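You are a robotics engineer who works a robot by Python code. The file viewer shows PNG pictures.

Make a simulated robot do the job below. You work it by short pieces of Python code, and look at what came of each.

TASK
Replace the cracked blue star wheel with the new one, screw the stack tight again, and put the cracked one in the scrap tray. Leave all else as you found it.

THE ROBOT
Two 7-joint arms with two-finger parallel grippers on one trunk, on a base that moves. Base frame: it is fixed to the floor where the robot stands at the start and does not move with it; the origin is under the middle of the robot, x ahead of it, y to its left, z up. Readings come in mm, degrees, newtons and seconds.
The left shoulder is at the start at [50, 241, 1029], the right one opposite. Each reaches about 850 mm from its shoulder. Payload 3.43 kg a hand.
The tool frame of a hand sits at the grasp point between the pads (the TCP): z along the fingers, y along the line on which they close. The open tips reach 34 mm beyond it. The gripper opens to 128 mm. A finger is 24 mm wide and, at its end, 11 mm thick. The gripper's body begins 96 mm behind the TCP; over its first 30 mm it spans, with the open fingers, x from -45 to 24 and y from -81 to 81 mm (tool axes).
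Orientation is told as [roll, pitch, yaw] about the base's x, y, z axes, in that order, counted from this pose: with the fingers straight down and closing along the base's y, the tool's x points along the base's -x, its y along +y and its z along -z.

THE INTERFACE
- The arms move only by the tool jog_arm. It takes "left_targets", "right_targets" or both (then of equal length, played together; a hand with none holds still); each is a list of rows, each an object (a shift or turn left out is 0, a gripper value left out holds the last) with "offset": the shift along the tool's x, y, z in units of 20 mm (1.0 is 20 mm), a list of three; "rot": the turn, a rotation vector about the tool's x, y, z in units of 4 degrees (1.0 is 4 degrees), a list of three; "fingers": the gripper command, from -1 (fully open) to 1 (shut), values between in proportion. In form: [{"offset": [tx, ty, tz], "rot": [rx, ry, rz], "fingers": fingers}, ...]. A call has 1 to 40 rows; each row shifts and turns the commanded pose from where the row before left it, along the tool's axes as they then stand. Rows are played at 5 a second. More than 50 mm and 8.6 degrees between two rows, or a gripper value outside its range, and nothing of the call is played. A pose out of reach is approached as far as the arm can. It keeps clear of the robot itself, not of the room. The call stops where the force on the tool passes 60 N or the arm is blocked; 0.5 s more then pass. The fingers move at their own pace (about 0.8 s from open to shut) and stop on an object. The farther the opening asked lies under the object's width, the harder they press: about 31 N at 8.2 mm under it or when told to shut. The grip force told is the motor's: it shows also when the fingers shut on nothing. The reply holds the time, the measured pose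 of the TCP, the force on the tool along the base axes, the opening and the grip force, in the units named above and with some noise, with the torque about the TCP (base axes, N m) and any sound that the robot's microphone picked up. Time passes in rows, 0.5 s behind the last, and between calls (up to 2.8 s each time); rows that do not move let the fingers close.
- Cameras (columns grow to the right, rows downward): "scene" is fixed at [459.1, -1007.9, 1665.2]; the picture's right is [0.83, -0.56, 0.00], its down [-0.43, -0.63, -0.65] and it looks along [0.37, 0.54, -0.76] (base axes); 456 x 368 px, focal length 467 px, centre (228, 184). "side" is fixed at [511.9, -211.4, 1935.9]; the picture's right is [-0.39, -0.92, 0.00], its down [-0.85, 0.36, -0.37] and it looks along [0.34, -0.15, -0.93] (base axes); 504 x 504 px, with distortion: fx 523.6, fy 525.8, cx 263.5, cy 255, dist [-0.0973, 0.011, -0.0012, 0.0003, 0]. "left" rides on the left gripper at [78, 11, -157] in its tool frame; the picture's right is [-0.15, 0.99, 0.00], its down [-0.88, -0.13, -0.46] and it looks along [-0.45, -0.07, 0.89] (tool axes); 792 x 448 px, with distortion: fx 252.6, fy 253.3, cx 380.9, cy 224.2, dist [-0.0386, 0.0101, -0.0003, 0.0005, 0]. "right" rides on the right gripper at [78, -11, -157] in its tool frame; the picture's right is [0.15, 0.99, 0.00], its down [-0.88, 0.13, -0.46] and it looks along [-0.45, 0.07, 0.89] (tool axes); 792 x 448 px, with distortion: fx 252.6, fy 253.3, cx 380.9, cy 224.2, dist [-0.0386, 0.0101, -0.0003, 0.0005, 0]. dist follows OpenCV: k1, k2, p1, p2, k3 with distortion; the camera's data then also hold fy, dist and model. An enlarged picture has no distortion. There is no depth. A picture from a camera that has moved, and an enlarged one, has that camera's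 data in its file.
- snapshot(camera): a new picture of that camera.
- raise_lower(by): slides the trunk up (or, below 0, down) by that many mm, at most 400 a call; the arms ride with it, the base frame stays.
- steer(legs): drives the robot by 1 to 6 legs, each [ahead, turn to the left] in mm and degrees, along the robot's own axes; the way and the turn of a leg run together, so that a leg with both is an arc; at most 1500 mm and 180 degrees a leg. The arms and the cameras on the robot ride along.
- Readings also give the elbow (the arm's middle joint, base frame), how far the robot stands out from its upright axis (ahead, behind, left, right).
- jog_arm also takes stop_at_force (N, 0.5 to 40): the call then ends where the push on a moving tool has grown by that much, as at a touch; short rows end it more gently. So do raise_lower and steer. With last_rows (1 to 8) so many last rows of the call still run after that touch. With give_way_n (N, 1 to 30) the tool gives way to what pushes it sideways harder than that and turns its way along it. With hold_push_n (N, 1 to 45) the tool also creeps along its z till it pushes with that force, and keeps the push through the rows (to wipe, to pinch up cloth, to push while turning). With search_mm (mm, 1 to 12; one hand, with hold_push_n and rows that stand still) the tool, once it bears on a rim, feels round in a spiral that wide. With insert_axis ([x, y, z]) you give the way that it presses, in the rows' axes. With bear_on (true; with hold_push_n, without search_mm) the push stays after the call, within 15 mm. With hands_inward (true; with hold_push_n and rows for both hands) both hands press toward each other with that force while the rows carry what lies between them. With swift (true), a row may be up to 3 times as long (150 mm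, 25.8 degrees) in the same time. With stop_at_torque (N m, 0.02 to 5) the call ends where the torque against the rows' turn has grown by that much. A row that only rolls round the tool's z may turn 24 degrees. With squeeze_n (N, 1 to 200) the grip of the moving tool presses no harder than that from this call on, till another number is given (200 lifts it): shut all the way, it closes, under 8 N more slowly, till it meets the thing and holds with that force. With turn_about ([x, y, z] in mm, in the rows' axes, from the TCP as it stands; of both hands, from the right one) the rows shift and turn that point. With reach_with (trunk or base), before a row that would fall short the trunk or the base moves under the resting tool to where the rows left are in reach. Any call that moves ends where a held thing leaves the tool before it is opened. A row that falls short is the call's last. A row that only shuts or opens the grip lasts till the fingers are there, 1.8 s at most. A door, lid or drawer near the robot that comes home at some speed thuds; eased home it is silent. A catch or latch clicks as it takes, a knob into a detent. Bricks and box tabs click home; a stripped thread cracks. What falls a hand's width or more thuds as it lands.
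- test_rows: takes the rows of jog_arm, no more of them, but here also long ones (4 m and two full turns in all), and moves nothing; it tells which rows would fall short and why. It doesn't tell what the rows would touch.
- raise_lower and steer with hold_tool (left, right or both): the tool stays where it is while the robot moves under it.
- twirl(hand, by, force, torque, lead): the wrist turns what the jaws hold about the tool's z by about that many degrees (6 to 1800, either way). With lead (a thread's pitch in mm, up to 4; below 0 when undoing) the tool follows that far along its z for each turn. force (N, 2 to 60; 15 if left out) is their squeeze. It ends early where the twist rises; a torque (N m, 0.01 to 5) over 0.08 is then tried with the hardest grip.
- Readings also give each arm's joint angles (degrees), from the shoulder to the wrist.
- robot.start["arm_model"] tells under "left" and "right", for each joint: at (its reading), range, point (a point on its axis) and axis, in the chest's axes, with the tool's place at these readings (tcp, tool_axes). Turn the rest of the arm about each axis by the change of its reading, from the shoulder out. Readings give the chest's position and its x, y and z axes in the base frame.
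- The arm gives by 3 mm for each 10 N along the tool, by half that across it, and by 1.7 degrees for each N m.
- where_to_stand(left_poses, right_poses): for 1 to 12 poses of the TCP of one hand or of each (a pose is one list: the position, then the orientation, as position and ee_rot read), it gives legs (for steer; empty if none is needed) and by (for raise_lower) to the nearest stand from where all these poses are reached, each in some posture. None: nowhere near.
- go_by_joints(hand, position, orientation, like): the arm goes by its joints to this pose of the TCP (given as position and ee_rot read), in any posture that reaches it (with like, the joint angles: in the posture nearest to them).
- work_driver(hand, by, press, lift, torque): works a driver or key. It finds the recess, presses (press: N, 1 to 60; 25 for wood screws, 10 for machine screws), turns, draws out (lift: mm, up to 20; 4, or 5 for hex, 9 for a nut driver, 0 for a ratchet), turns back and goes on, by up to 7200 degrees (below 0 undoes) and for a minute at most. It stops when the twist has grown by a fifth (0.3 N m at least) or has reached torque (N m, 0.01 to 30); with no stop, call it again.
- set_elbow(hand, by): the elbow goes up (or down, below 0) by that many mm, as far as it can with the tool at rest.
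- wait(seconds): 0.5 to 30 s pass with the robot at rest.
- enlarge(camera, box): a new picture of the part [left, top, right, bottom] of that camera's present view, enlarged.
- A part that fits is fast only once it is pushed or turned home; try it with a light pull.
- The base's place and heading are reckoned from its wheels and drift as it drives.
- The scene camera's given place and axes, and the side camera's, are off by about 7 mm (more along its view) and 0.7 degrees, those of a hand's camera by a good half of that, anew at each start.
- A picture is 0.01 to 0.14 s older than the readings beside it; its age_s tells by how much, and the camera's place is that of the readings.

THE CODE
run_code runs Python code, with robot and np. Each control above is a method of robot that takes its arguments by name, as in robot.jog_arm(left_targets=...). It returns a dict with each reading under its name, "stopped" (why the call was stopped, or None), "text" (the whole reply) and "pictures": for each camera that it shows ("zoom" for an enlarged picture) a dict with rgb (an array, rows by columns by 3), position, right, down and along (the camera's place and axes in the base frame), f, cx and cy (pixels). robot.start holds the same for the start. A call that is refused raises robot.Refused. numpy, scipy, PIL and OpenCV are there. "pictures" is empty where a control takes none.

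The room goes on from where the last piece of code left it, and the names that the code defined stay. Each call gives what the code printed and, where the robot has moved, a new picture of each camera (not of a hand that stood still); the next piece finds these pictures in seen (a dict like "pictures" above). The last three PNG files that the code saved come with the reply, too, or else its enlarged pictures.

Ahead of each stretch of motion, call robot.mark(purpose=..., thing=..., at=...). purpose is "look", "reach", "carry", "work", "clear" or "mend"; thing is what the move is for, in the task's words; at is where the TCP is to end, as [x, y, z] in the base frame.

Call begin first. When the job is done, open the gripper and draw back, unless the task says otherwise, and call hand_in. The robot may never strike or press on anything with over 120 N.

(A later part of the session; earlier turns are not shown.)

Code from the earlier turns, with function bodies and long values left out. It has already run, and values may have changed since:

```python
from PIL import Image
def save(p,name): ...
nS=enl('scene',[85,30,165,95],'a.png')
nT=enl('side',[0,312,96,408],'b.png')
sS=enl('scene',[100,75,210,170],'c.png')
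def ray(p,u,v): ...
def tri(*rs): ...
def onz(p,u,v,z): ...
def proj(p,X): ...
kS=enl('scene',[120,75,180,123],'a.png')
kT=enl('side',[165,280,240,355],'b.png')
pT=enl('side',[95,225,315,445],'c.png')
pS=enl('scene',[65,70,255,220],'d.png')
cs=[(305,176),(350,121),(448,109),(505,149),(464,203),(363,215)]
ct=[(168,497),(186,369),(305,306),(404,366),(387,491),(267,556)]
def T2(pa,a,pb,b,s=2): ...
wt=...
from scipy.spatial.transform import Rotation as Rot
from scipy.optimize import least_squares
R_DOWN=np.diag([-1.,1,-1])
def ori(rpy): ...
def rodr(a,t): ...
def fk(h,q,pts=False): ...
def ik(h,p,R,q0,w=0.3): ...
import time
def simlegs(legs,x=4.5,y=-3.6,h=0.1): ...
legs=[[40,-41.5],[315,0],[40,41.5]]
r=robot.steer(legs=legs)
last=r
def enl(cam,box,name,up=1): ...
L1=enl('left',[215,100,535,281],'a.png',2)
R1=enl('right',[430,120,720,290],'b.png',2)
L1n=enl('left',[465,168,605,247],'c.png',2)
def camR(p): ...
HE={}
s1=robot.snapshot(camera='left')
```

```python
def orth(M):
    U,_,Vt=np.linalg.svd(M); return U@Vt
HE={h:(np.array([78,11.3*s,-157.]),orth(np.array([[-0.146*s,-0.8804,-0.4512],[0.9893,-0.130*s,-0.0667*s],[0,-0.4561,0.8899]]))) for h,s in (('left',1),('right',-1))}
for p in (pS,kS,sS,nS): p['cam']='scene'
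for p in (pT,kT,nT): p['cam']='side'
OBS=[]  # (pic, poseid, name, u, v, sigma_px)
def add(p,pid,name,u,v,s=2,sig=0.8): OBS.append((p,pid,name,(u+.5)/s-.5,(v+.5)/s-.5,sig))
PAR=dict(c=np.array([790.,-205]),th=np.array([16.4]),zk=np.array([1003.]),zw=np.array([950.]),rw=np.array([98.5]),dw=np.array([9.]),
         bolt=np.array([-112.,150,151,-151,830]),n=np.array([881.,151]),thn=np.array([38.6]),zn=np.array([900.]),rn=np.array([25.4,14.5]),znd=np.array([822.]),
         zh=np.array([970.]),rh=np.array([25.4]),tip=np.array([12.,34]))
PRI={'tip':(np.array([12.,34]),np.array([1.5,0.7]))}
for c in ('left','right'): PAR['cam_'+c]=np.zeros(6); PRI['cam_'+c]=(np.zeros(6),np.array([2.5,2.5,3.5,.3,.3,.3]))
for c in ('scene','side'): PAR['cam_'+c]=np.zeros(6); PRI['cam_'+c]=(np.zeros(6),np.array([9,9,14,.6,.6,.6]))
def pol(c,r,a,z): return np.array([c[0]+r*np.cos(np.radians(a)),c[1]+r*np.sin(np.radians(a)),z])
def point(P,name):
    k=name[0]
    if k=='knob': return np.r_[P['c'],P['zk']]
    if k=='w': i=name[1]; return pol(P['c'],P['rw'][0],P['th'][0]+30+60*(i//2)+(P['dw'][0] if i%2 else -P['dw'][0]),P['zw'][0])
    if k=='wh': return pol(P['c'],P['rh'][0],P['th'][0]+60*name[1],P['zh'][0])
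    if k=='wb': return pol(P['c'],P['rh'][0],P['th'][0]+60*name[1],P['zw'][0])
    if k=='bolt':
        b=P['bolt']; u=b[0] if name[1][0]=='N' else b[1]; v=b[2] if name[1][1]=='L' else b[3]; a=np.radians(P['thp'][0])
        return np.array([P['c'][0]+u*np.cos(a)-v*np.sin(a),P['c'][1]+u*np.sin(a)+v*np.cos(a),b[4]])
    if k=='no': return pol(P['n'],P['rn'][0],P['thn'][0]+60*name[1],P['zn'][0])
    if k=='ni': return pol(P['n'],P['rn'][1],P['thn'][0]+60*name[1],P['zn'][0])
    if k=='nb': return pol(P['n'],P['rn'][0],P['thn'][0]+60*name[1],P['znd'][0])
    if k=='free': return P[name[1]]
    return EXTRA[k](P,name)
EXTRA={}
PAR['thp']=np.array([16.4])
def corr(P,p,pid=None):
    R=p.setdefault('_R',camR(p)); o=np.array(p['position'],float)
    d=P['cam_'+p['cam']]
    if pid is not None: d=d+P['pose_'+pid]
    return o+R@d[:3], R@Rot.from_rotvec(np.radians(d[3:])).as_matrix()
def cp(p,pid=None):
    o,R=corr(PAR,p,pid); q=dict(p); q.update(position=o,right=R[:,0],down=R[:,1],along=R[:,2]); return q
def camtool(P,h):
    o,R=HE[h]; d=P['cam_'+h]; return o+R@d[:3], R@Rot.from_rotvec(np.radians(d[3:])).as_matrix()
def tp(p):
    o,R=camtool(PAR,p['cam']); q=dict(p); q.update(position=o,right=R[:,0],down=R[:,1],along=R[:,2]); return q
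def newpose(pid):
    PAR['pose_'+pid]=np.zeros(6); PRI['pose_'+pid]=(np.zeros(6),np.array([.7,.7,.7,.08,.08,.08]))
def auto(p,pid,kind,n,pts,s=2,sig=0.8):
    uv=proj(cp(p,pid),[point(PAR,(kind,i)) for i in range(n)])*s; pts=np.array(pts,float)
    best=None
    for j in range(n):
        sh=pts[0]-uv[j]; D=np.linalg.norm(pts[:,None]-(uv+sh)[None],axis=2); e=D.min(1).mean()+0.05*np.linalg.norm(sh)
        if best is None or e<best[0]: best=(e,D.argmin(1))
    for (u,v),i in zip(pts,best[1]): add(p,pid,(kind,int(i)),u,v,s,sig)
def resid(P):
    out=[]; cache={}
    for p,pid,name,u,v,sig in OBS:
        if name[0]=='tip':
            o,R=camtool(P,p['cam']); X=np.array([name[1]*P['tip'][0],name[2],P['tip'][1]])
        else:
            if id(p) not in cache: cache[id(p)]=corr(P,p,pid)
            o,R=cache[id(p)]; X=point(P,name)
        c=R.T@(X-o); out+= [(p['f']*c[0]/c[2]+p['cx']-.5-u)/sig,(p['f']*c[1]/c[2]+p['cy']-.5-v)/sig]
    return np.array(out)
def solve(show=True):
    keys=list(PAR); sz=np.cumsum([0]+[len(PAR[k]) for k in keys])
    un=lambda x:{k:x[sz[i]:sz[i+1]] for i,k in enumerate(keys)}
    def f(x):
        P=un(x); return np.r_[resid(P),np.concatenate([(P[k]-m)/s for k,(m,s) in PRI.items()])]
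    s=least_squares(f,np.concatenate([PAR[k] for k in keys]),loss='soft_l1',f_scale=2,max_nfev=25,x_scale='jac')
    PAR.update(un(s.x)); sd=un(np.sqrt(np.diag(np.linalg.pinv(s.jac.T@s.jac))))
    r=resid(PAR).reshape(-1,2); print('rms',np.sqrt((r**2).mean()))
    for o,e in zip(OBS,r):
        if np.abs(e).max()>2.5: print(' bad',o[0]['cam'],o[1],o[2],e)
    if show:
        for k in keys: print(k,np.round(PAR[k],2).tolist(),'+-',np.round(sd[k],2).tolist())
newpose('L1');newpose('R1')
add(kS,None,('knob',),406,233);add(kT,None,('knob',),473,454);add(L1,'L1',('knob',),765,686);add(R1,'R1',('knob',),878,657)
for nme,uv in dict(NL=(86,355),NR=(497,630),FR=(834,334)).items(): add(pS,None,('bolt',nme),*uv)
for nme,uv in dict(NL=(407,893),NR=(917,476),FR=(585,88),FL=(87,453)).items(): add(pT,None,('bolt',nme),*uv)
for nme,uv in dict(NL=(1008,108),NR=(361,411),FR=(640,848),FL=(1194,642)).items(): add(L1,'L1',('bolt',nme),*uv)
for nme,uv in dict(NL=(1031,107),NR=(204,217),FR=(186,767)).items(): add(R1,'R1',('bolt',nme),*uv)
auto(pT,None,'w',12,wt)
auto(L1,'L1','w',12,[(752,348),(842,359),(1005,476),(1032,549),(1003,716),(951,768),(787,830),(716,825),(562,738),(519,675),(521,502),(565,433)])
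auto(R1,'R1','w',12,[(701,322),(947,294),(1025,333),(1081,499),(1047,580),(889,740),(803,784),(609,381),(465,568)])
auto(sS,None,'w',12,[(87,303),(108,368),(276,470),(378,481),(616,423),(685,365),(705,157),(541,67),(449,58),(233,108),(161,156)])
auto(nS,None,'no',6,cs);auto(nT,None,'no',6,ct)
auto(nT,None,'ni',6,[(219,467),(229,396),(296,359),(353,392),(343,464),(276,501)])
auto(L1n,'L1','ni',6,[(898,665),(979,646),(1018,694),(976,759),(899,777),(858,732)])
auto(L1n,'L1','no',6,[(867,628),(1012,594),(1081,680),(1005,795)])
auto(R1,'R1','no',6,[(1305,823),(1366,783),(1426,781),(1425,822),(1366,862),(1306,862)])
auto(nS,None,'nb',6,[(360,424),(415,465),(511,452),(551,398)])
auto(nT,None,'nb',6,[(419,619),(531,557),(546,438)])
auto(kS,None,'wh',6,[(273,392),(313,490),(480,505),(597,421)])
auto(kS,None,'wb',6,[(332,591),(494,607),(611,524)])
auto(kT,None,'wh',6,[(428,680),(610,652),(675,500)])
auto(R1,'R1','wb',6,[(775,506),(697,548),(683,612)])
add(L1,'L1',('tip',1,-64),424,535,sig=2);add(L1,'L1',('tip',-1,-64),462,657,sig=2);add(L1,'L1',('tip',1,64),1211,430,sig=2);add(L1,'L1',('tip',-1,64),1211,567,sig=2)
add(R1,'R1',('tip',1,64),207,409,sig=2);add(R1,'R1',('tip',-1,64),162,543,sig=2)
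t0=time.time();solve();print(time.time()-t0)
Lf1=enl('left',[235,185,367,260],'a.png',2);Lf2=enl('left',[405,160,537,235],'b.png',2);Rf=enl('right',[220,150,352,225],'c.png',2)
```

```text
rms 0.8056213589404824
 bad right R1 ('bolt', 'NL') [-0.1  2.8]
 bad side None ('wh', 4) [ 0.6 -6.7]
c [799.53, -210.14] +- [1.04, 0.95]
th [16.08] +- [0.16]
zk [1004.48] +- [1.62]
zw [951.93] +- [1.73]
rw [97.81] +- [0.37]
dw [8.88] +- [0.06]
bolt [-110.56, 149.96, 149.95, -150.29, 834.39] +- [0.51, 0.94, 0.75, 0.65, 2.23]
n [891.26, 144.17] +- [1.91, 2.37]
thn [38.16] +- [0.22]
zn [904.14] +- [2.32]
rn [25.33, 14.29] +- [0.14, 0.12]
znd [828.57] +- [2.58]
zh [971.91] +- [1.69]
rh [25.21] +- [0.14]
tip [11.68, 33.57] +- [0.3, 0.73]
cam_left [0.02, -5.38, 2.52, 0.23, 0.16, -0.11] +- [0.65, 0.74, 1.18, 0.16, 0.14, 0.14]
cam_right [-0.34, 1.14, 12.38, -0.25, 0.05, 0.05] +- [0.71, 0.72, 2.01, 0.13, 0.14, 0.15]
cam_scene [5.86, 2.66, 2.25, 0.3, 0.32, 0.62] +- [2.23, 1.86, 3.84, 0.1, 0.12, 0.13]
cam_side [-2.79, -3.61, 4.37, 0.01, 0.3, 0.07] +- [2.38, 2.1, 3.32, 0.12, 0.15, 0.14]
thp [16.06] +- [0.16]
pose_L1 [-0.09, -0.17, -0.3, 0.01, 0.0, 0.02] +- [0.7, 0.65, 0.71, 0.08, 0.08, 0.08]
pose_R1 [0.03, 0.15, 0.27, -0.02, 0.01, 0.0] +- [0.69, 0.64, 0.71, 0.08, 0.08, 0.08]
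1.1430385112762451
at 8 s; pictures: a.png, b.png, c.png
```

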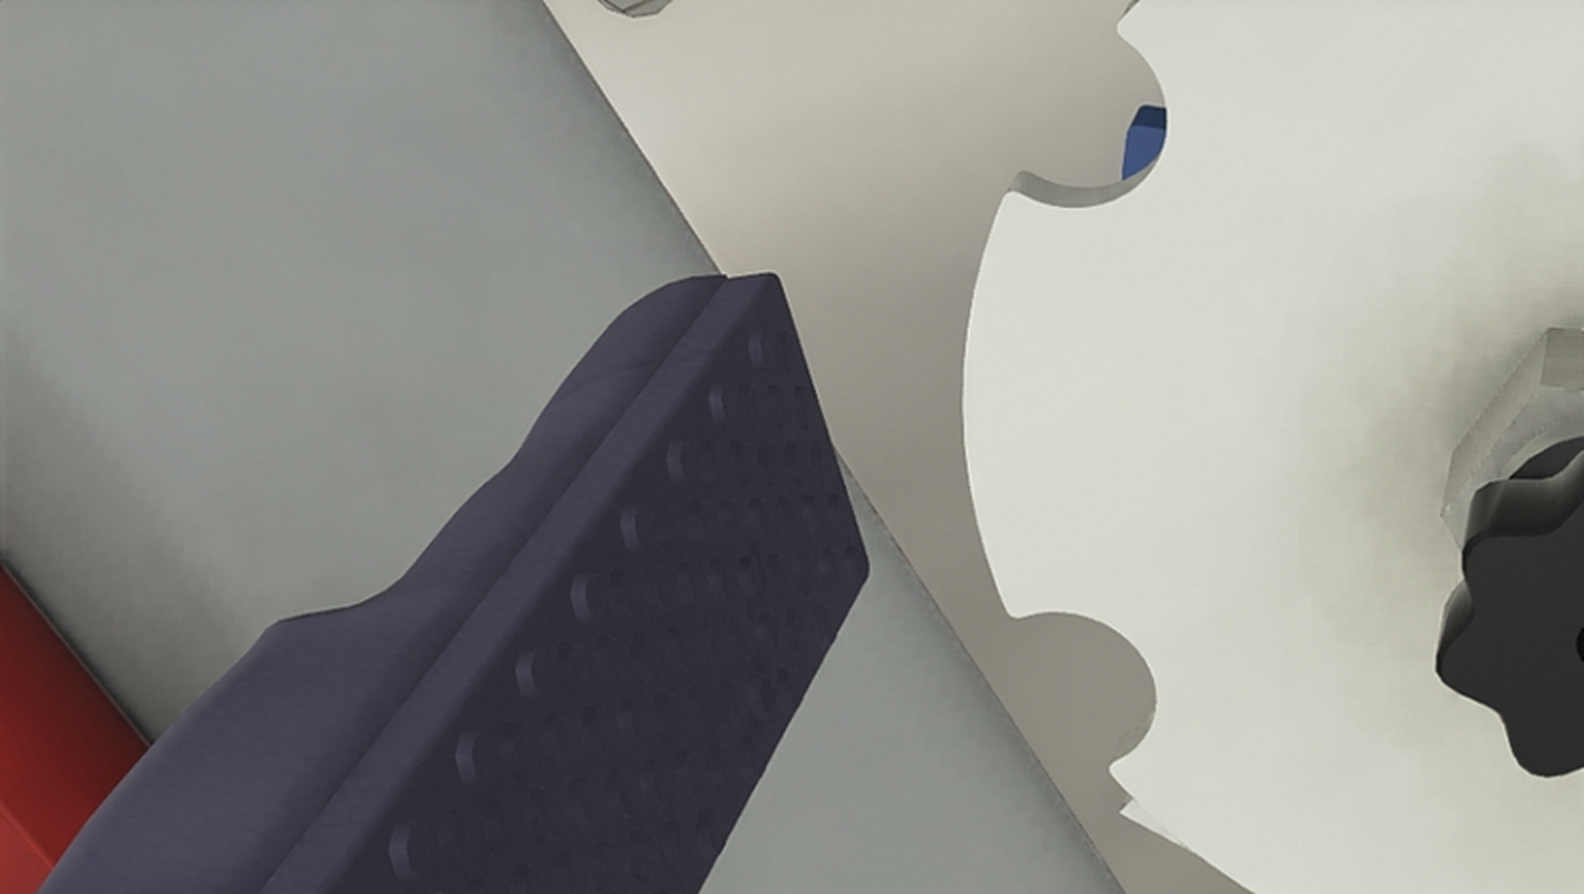

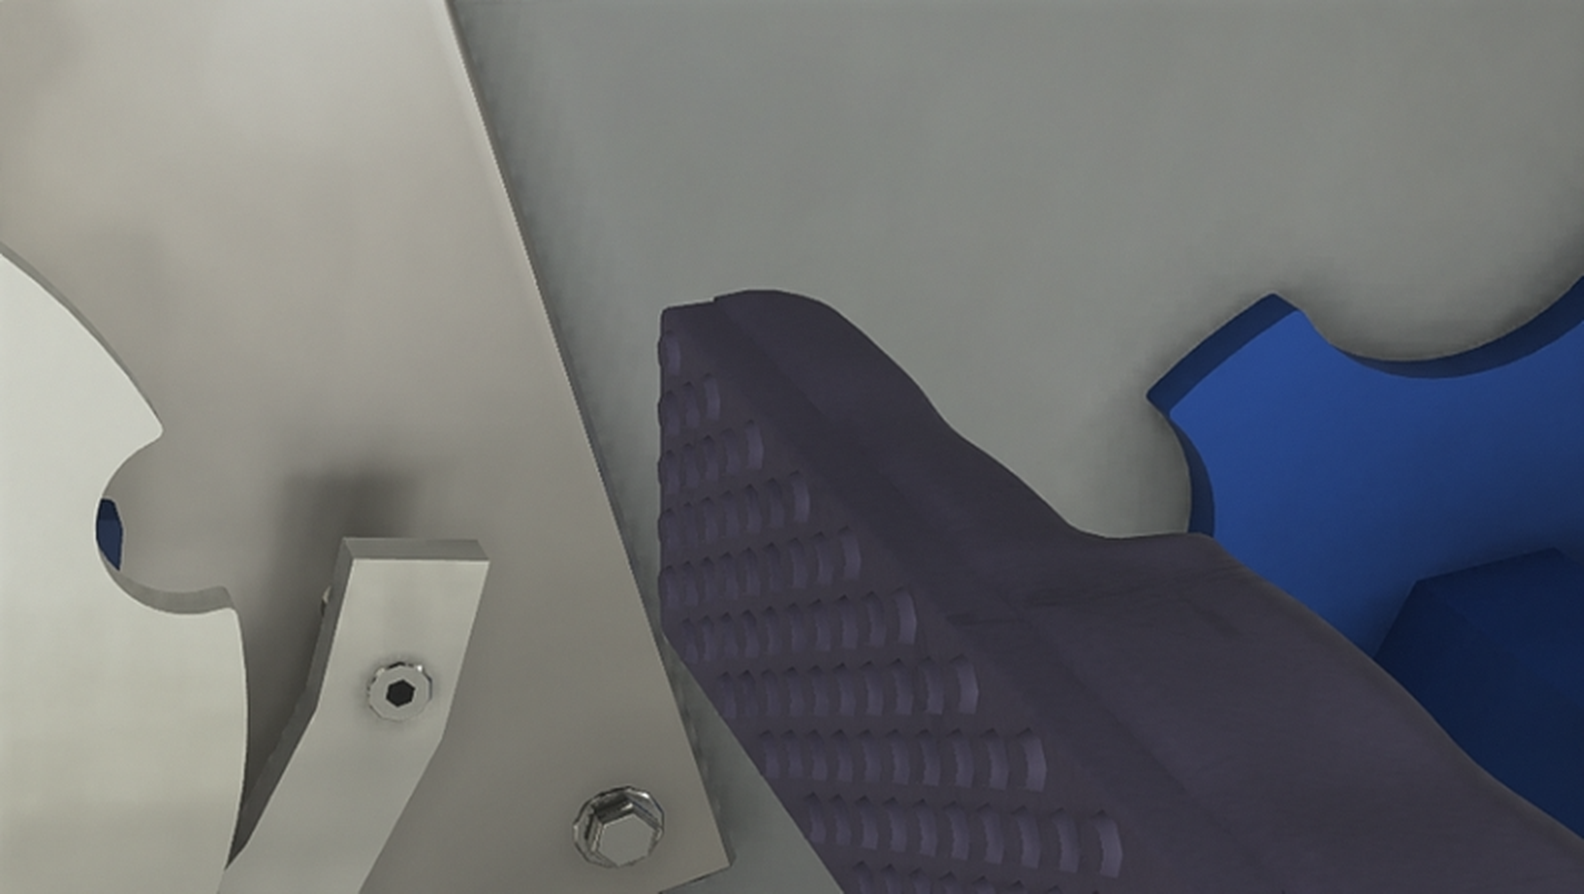

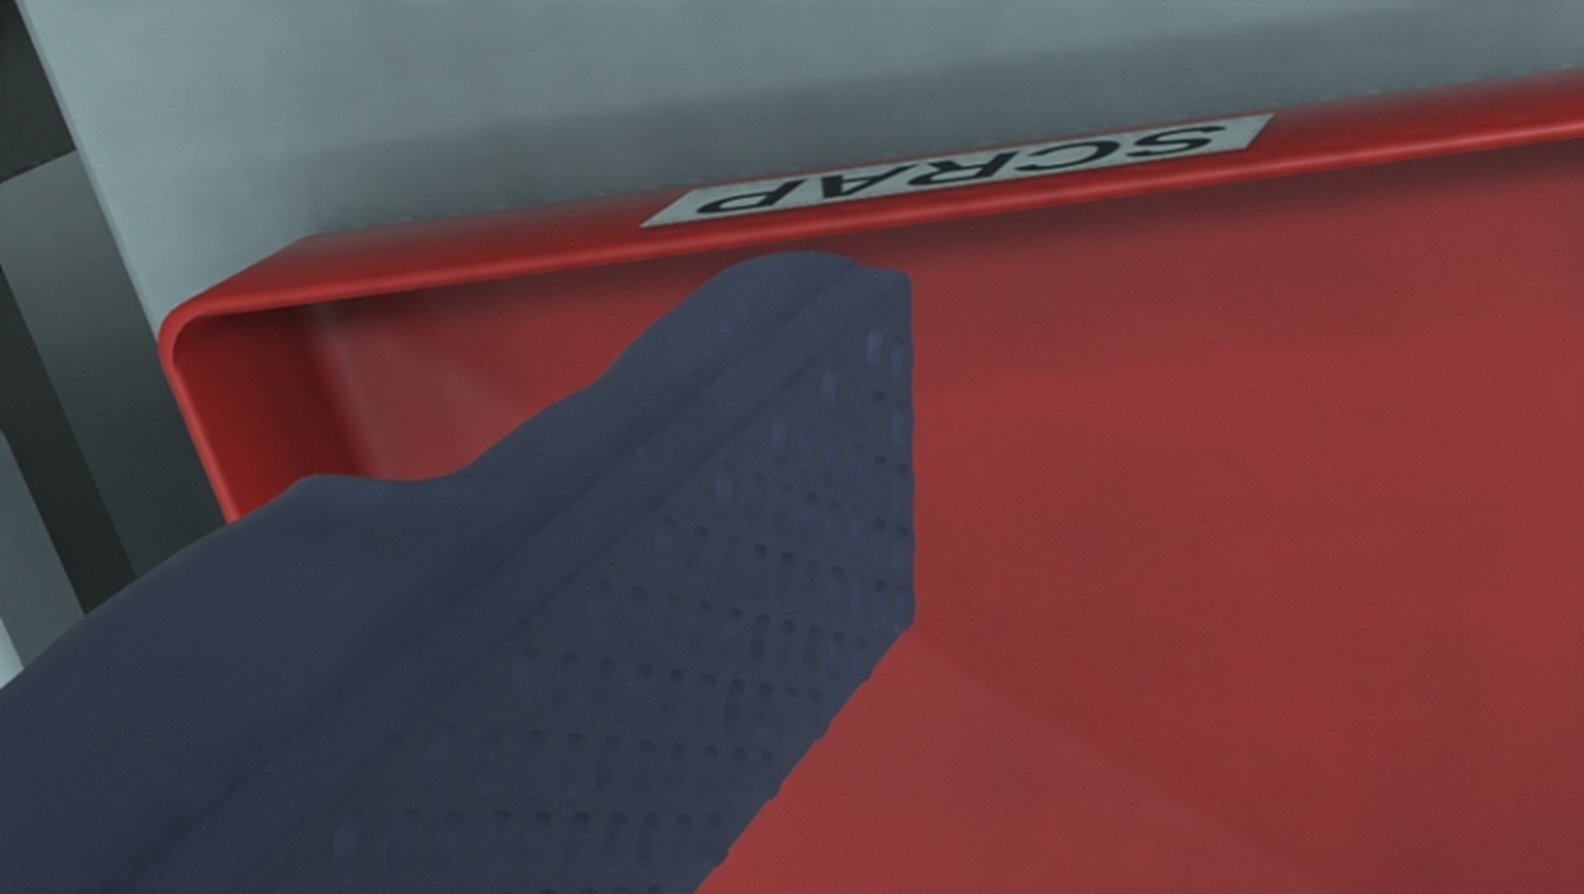

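```python
OBS[:]=[o for o in OBS if not(o[0] is kT and o[2]==('wh',4))]
PAR['tip']=np.array([11.8,34,0.]);PRI['tip']=(np.array([12.,34,0]),np.array([1.5,0.7,0.6]))
def resid(P):
    out=[]; cache={}
    for p,pid,name,u,v,sig in OBS:
        if name[0]=='tip':
            o,R=camtool(P,p['cam']); X=np.array([name[1]*P['tip'][0],name[2]+np.sign(name[2])*P['tip'][2],P['tip'][1]])
        else:
            if id(p) not in cache: cache[id(p)]=corr(P,p,pid)
            o,R=cache[id(p)]; X=point(P,name)
        c=R.T@(X-o); out+= [(p['f']*c[0]/c[2]+p['cx']-.5-u)/sig,(p['f']*c[1]/c[2]+p['cy']-.5-v)/sig]
    return np.array(out)
for c in ('left','right'): PRI['cam_'+c]=(np.zeros(6),np.array([3,3,7,.3,.3,.3]))
add(Lf1,'L1',('tip',1,-64),777,273,sig=3);add(Lf1,'L1',('tip',-1,-64),870,572,sig=3);add(Lf2,'L1',('tip',1,64),662,309,sig=3);add(Lf2,'L1',('tip',-1,64),662,634,sig=3)
add(Rf,'R1',('tip',1,-64),910,273,sig=3);add(Rf,'R1',('tip',-1,-64),913,624,sig=3)
solve()
def campose(h,p):
    o,R=HE[h]; Rt=camR(p)@R.T; return np.array(p['position'])-Rt@o,Rt
def rpy(R): return Rot.from_matrix(R@R_DOWN.T).as_euler('xyz',degrees=True)
CMD={}
for h in ('left','right'):
    p,R=campose(h,seen[h]); print(h,p,rpy(R),last[h+'_position'],last[h+'_ee_rot'])
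    CMD[h]=[(p+np.array(last[h+'_position']))/2,orth(R+ori(last[h+'_ee_rot']))]
GW={'left':128,'right':128}
def fw(w): return float(np.clip(1-w/64,-1,1))
def path(h,way,step=35,rstep=7.5,blend=40,start=None,ease=True):
    """way: list of (pos, rpy or None). returns list of poses, corners rounded, eased ends"""
    p0,R0_=start or CMD[h]; Ps=[np.array(p0,float)];Rs=[R0_]
    for p,o in way: Ps.append(np.array(p,float)); Rs.append(Rs[-1] if o is None else ori(o))
    dp=[];dr=[]
    for i in range(len(Ps)-1):
        rv0=Rot.from_matrix(Rs[i]@Rs[0].T).as_rotvec(degrees=True); rv1=Rot.from_matrix(Rs[i+1]@Rs[0].T).as_rotvec(degrees=True)
        n=int(max(np.linalg.norm(Ps[i+1]-Ps[i]),np.linalg.norm(rv1-rv0)*step/rstep,1))
        for t in np.arange(n)/n: dp.append(Ps[i]+t*(Ps[i+1]-Ps[i])); dr.append(rv0+t*(rv1-rv0))
    dp.append(Ps[-1]);dr.append(rv1); D=np.c_[np.array(dp),np.array(dr)]; N=len(D); S_=D.copy()
    for i in range(N):
        k=int(min(blend,i,N-1-i)); S_[i]=D[i-k:i+k+1].mean(0)
    n=max(1,int(np.ceil((N-1)/step+(1.4 if ease else 0)))) if N>4 else 1
    w=np.ones(n)
    if ease and n>=3: w[0]=.5;w[-1]=.35
    if ease and n>=5: w[-2]=.75
    s=np.cumsum(w)/w.sum()*(N-1)
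    Q=np.stack([np.interp(s,np.arange(N),S_[:,j]) for j in range(6)],1)
    return [(q[:3],Rot.from_rotvec(q[3:],degrees=True).as_matrix()@Rs[0]) for q in Q]
def rows(h,poses,w=None,start=None):
    p,R=start or CMD[h]; out=[]
    for i,(p1,R1) in enumerate(poses):
        row={'offset':(R.T@(p1-p)/20).tolist(),'rot':(Rot.from_matrix(R.T@R1).as_rotvec(degrees=True)/4).tolist()}
        if w is not None and i==0: row['fingers']=fw(w)
        out.append(row); p,R=p1,R1
    return out
def brief(r,h):
    print('t',r['t'],'stop',r['stopped'],'pos',r[h+'_position'],'rot',r[h+'_ee_rot'],'F',r[h+'_wrist_force'],'M',r[h+'_moment'],'w',r[h+'_grip_width'],'gf',r[h+'_grasp_force'],'q',r[h+'_joint angles'],'chest',r['chest position'])
    known=set(robot.start)|{'pictures'}
    ex={k:v for k,v in r.items() if k not in known}
    if ex: print('   ',ex)
def go(h,way,w=None,step=35,rstep=7.5,blend=40,hold=0,ease=True,test=True,**kw):
    global last
    ps=path(h,way,step,rstep,blend,ease=ease); rw=rows(h,ps,w)+[{'offset':[0,0,0]}]*hold
    r=robot.jog_arm(**{h+'_targets':rw},**kw); last=r
    if r['stopped']: sync(h)
    else: CMD[h]=list(ps[-1])
    brief(r,h); return r
def sync(h): CMD[h]=[np.array(last[h+'_position'],float),ori(last[h+'_ee_rot'])]
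def test(h,way,**k):
    r=robot.test_rows(**{h+'_targets':rows(h,path(h,way,**k))}); print(r['text']); return r
C=PAR['c'].copy()
way=[([C[0],C[1],1065],[0,0,16.1])]
tr=test('left',way)
```

```text
rms 0.6647757033796223
 bad right R1 ('bolt', 'NL') [-0.2  2.7]
c [799.38, -210.02] +- [1.18, 0.89]
th [16.11] +- [0.12]
zk [1004.92] +- [2.15]
zw [952.49] +- [2.22]
rw [97.71] +- [0.33]
dw [8.88] +- [0.06]
bolt [-110.46, 149.75, 149.86, -150.08, 835.06] +- [0.48, 0.88, 0.73, 0.57, 2.6]
n [890.79, 143.87] +- [1.81, 2.28]
thn [38.18] +- [0.2]
zn [904.97] +- [2.69]
rn [25.3, 14.27] +- [0.13, 0.12]
znd [829.49] +- [2.89]
zh [972.51] +- [2.2]
rh [25.27] +- [0.13]
tip [11.73, 33.81, 0.42] +- [0.19, 0.7, 0.6]
cam_left [0.03, -5.09, 2.21, 0.24, 0.17, -0.11] +- [0.57, 0.67, 2.02, 0.16, 0.14, 0.1]
cam_right [-0.08, 1.22, 12.85, -0.25, 0.1, 0.03] +- [0.53, 0.61, 2.0, 0.13, 0.12, 0.11]
cam_scene [6.06, 2.38, 2.88, 0.31, 0.29, 0.61] +- [1.92, 1.9, 3.55, 0.1, 0.1, 0.11]
cam_side [-2.84, -3.24, 5.08, 0.02, 0.29, 0.06] +- [2.38, 2.06, 3.46, 0.12, 0.14, 0.11]
thp [16.07] +- [0.13]
pose_L1 [-0.08, -0.25, -0.19, 0.02, 0.01, 0.01] +- [0.69, 0.64, 0.66, 0.08, 0.08, 0.07]
pose_R1 [0.01, 0.22, 0.15, -0.02, 0.01, 0.01] +- [0.69, 0.64, 0.66, 0.08, 0.08, 0.08]
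left [ 683.  -176.5 1199.1] [ 0.1 -0.1  0.3] [681.9, -176.6, 1197.3] [0.0, 0.0, 0.3]
right [ 717.7 -553.5 1180.2] [-0.1 -0.1  0.3] [717.5, -553.9, 1181.7] [0.1, -0.1, 0.2]
every row is in reach
at 8 s; pictures: scene, side
```

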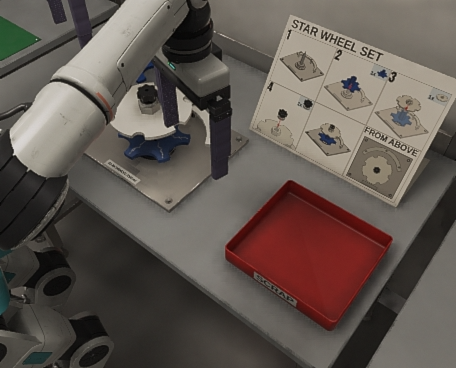

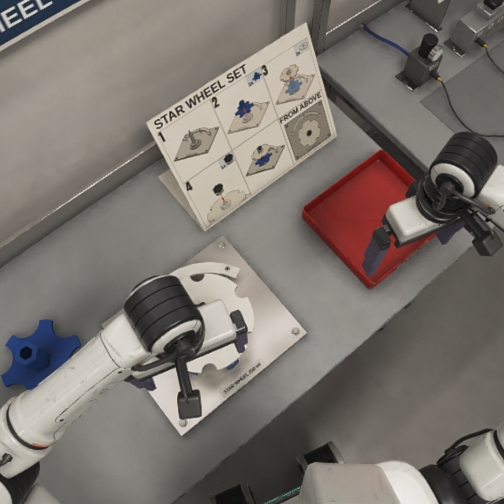

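```python
k=cp(kT); c0=onz(k,473/2,454/2,1005)
P=np.array([onz(k,u/2,v/2,1005) for u,v in [(514,293),(630,376),(628,530),(500,615),(360,583),(302,457),(371,325)]])-c0
ang=np.degrees(np.arctan2(P[:,1],P[:,0])); print(np.linalg.norm(P,axis=1),ang)
yk=float(ang[np.argmin(abs(ang-114))]-90); print(yk)
robot.mark(purpose='reach',thing='black knob of the star wheel stack',at=[C[0],C[1],1021])
r=go('left',[([C[0],C[1],1062],[0,0,yk])],w=70)
L2=enl('left',[200,95,570,305],'a.png',2)
L2k=enl('left',[315,150,447,225],'b.png',2)
R2=enl('right',[520,190,720,303],'c.png',2)
print(campose('left',L2)[0],rpy(campose('left',L2)[1]))
```

```text
[23.5 23.9 24.1 23.1 23.3 23.4 23.7] [ -34.7  -85.6 -139.6  168.4  117.9   67.8   15.8]
27.947060351192675
t 9.7 stop None pos [798.7, -209.0, 1063.4] rot [0.1, 0.1, 27.8] F [-0.5, -0.4, -0.2] M [0.03, 0.01, 0.01] w 69.7 gf 0.0 q [114.9, 10.5, -97.2, 73.7, -65.7, 94.6, -90.0] chest [314.8, -233.9, 1138.8]
    {"left joints allow a turn about the tool's z of": [80.0, -280.0]}
[ 800.3 -210.  1063.8] [-0.   0.2 27.7]
at 10 s; pictures: scene, left, side, a.png, b.png, c.png
```

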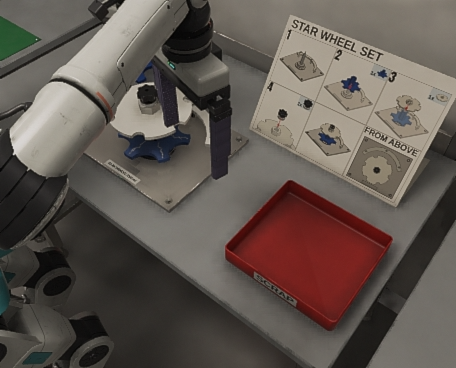

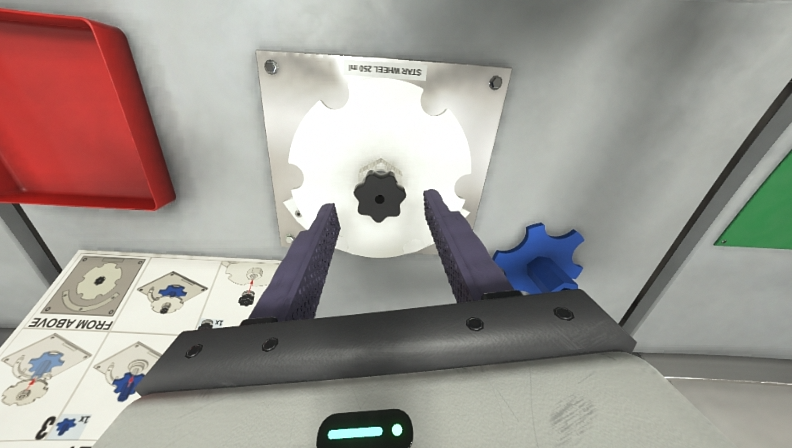

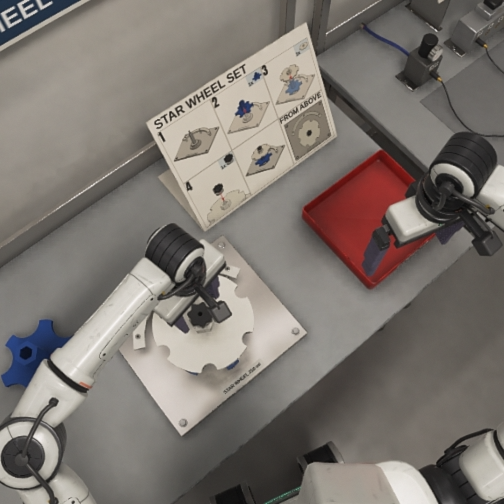

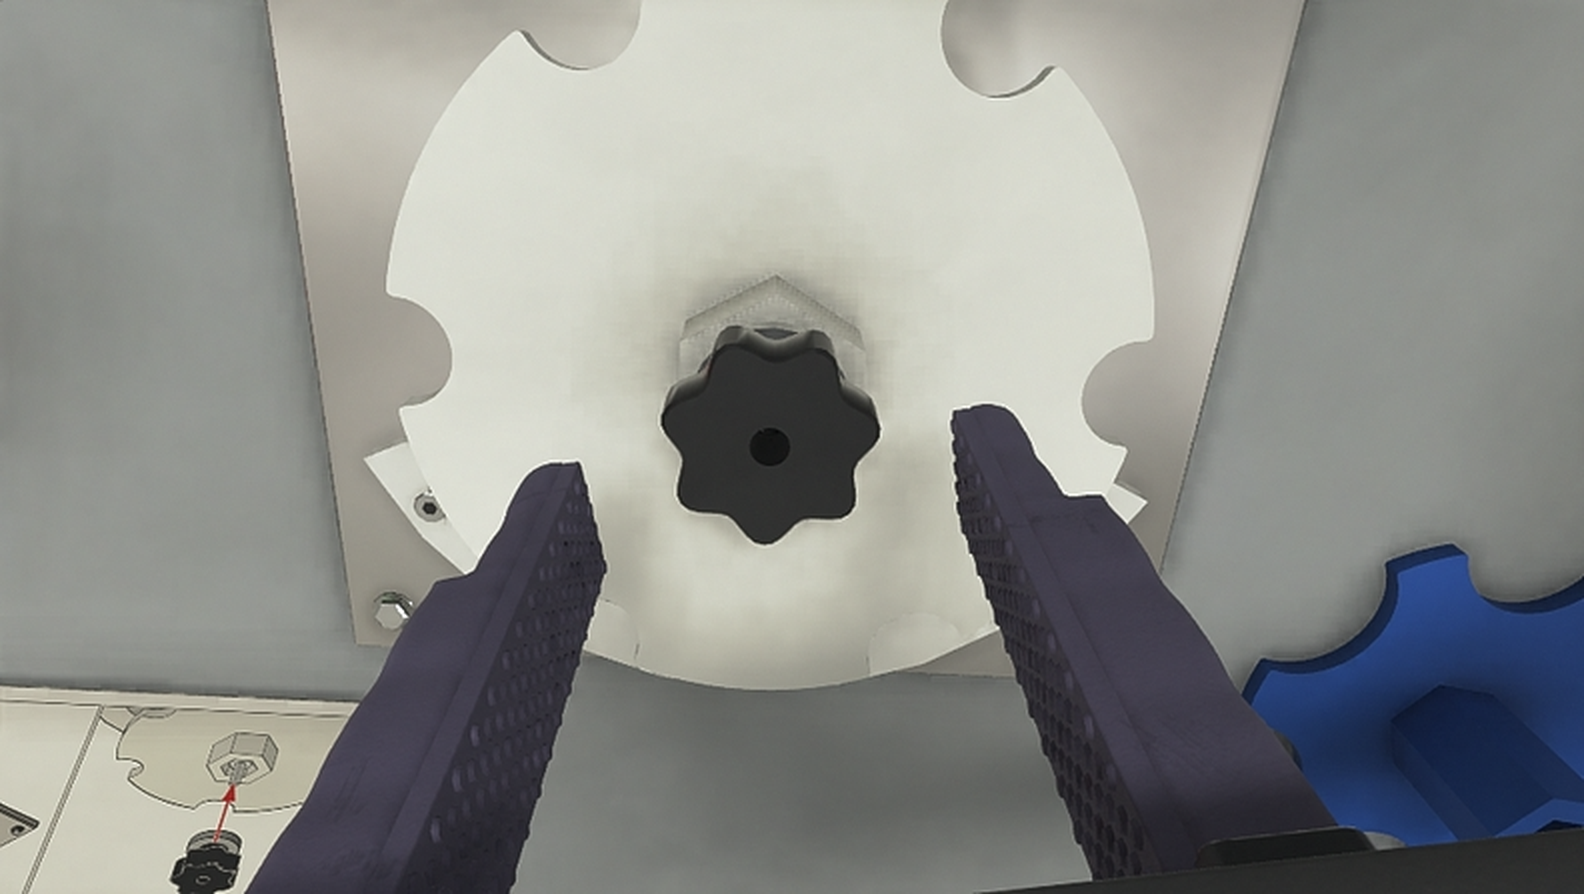

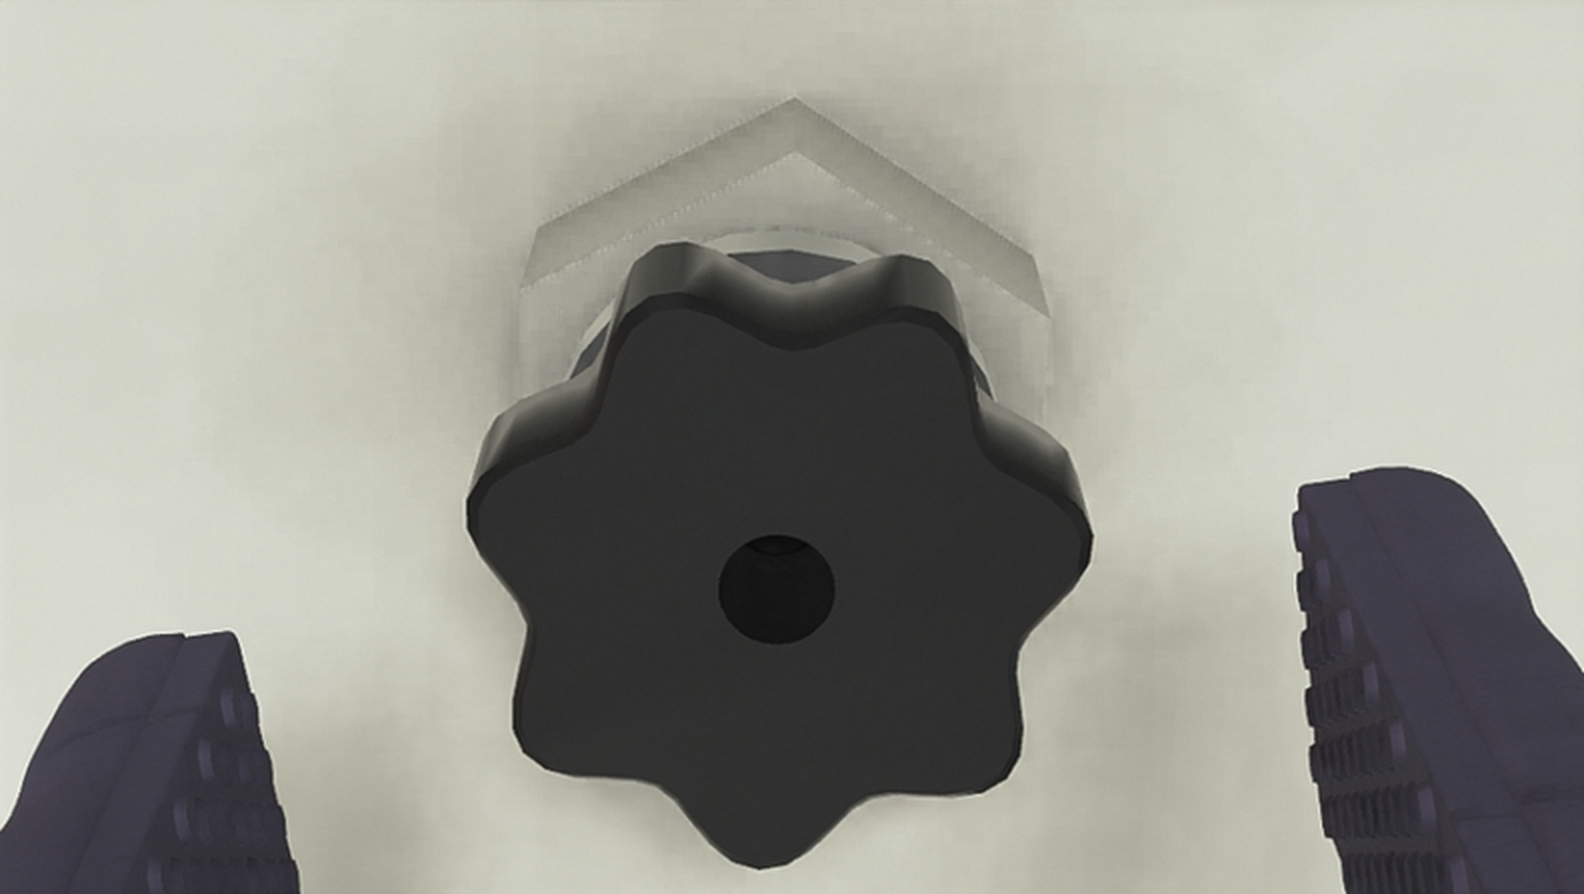

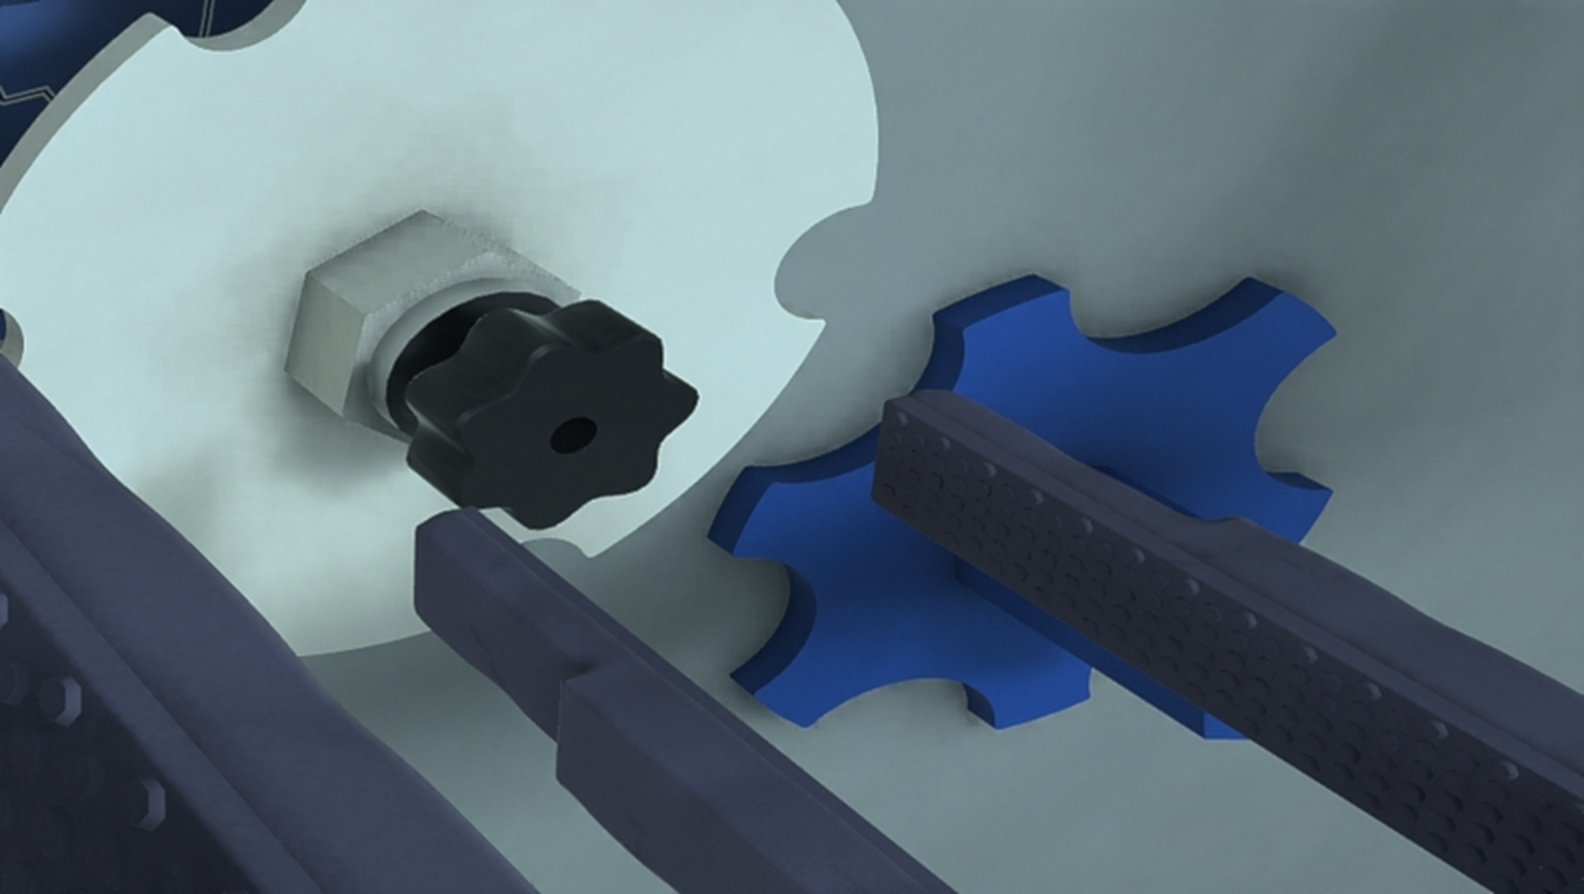

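```python
newpose('L2')
PICS={'L1':L1,'L2':L2,'R1':R1}
def toolpose(P,pid):
    p=PICS[pid]; o,R=corr(P,p,pid); ot,Rt=camtool(P,p['cam']); RT=R@Rt.T; return o-RT@ot,RT
def _lt(P,name):
    t,RT=toolpose(P,name[3]); return t+RT@np.array([name[1]*P['tip'][0],name[2]+np.sign(name[2])*P['tip'][2],P['tip'][1]])
EXTRA['ltip']=_lt
print(R2['position'],R1['position'])
def samepose(p,q):
    for k in ('position','right','down','along'): p[k]=q[k]
    p.pop('_R',None)
samepose(R2,R1)
add(L2k,'L2',('knob',),777,589);add(L2,'L2',('knob',),769.5,446.5);add(R2,'R1',('knob',),573,435)
auto(L2,'L2','w',12,[(518,31),(1058,67),(1153,339),(1127,449),(399,408),(386,292)])
add(L2,'L2',('bolt','FR'),388,615)
auto(L2k,'L2','wb',6,[(795,96),(538,229),(1033,256)],sig=1.2);auto(L2k,'L2','wh',6,[(796,152),(521,291),(1049,318)],sig=1.2)
auto(L2,'L2','nb',6,[(1390,722),(1441,685),(1495,697)])
auto(R2,'R1','wb',6,[(422,210),(306,273),(285,370)])
add(L2k,'L2',('tip',1,-34.9),233,631,sig=3);add(L2k,'L2',('tip',1,34.9),1301,486,sig=3)
add(R2,'R1',('ltip',1,34.9,'L2'),885,401,sig=1.2);add(R2,'R1',('ltip',-1,34.9,'L2'),871,498,sig=1.2)
solve()
t,RT=toolpose(PAR,'L2'); print('tool',t,rpy(RT),'knob in tool',RT.T@(point(PAR,('knob',))-t),'CMD',CMD['left'][0])
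k=cp(kS)
for z in (1005,990,989,987,985,977,976,975): print(z,proj(k,[pol(PAR['c'],23.5,-139.6,z),pol(PAR['c'],19,-113,z)])*2)
```

```text
[ 640.5 -565.7 1337.1] [ 639.6 -564.9 1337.1]
rms 0.671719272019496
 bad right R1 ('bolt', 'NL') [-0.1  2.8]
c [799.11, -210.6] +- [0.64, 0.6]
th [16.03] +- [0.11]
zk [1006.8] +- [1.08]
zw [954.71] +- [1.11]
rw [97.59] +- [0.26]
dw [8.88] +- [0.05]
bolt [-110.33, 149.5, 149.57, -150.06, 837.79] +- [0.43, 0.7, 0.59, 0.48, 1.41]
n [890.83, 142.61] +- [1.16, 1.55]
thn [38.1] +- [0.19]
zn [907.48] +- [1.52]
rn [25.28, 14.25] +- [0.11, 0.11]
znd [832.16] +- [1.66]
zh [974.64] +- [1.11]
rh [25.29] +- [0.09]
tip [11.8, 33.84, 1.0] +- [0.15, 0.7, 0.3]
cam_left [-0.02, -5.13, 0.54, 0.17, 0.17, -0.07] +- [0.39, 0.52, 1.1, 0.11, 0.1, 0.09]
cam_right [0.1, 1.55, 10.92, -0.22, 0.06, 0.08] +- [0.51, 0.58, 1.19, 0.12, 0.11, 0.11]
cam_scene [4.95, 2.06, 2.48, 0.35, 0.33, 0.68] +- [1.73, 1.62, 3.12, 0.09, 0.09, 0.1]
cam_side [-2.84, -3.08, 3.95, 0.05, 0.33, 0.14] +- [2.21, 1.99, 2.82, 0.11, 0.13, 0.1]
thp [15.98] +- [0.12]
pose_L1 [-0.34, 0.01, -0.12, -0.0, -0.04, 0.03] +- [0.58, 0.57, 0.57, 0.07, 0.07, 0.06]
pose_R1 [0.03, 0.56, -0.04, -0.04, 0.0, 0.02] +- [0.65, 0.64, 0.64, 0.08, 0.08, 0.08]
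pose_L2 [0.36, -0.45, 0.2, 0.02, 0.05, -0.01] +- [0.56, 0.57, 0.58, 0.07, 0.07, 0.06]
tool [ 799.8 -209.7 1063.4] [ 0.   0.2 27.7] knob in tool [ 0.8 -0.6 56.6] CMD [ 799.4 -210.  1062. ]
1005 [[350.3 342.1]
 [421.  323.9]]
990 [[364.6 422.8]
 [434.5 404.6]]
989 [[365.6 428.1]
 [435.4 409.9]]
987 [[367.5 438.7]
 [437.2 420.5]]
985 [[369.3 449.3]
 [439.  431.1]]
977 [[376.8 491.4]
 [446.  473.1]]
976 [[377.7 496.6]
 [446.9 478.3]]
975 [[378.6 501.8]
 [447.7 483.6]]
at 10 s; pictures: none, as the robot has not moved
```

```python
CMD['left']=[np.array([799.4,-209.5,1063.2]),ori([0,0.1,27.8])]
C=PAR['c'].copy()
robot.mark(purpose='reach',thing='black knob of the star wheel stack',at=[C[0],C[1],1019])
r=go('left',[([C[0],C[1],1019],[0,0,27.8])],w=58,step=20)
robot.mark(purpose='work',thing='unscrew the black knob',at=[C[0],C[1],1022])
r=robot.twirl(hand='left',by=-720,force=25,torque=2.5,lead=-1.25); last=r; print(r['text'])
L3k=enl('left',[315,180,447,255],'a.png',1)
R3=enl('right',[520,190,720,303],'b.png',1)
S3=enl('scene',[120,72,180,120],'c.png',2)
```

```text
t 10.9 stop None pos [798.5, -210.0, 1018.0] rot [-0.1, 0.1, 28.3] F [0.6, -0.8, 0.3] M [0.0, 0.01, -0.03] w 57.8 gf 0.1 q [111.0, 11.4, -99.1, 77.5, -68.8, 90.0, -87.6] chest [314.7, -233.9, 1138.8]
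    {"left joints allow a turn about the tool's z of": [80.0, -280.0]}
t: 37.7
left_position: [798.9, -210.7, 1022.1]
left_ee_rot: [-0.2, 0.2, -151.8]
left_wrist_force: [-0.5, -0.5, 1.5]
left_mean force: [-0.81, -0.2, -2.61]
left_moment: [0.02, 0.02, 0.0]
left_grip_width: 69.5
left_grasp_force: 0.1
left_joint angles: [112.1, 11.1, -100.0, 77.2, -67.9, 89.9, 92.1]
left_elbow: [649.6, 49.2, 1255.0]
right_position: [719.1, -554.1, 1180.6]
right_ee_rot: [0.1, -0.1, 0.3]
right_wrist_force: [0.0, 0.4, -0.1]
right_mean force: [-0.14, -0.04, -0.25]
right_moment: [0.0, -0.01, -0.02]
right_grip_width: 128.1
right_grasp_force: 0.0
right_joint angles: [-18.6, 135.4, 40.1, 91.2, -46.5, 99.8, -151.3]
right_elbow: [456.8, -684.8, 1353.6]
trunk travel left (down, up): [-310.0, 91.0]
robot x, y, heading: [315.7, -231.7, 0.4]
stands out: [580.0, 280.0, 346.0, 524.0]
chest position: [314.7, -233.9, 1138.9]
chest axes: [[1.0, 0.0061, 0.0], [-0.0061, 1.0, 0.0], [0.0, 0.0, 1.0]]
fingers rolled: -720.0
strokes: 5
at 38 s; pictures: scene, left, side, a.png, b.png, c.png
```

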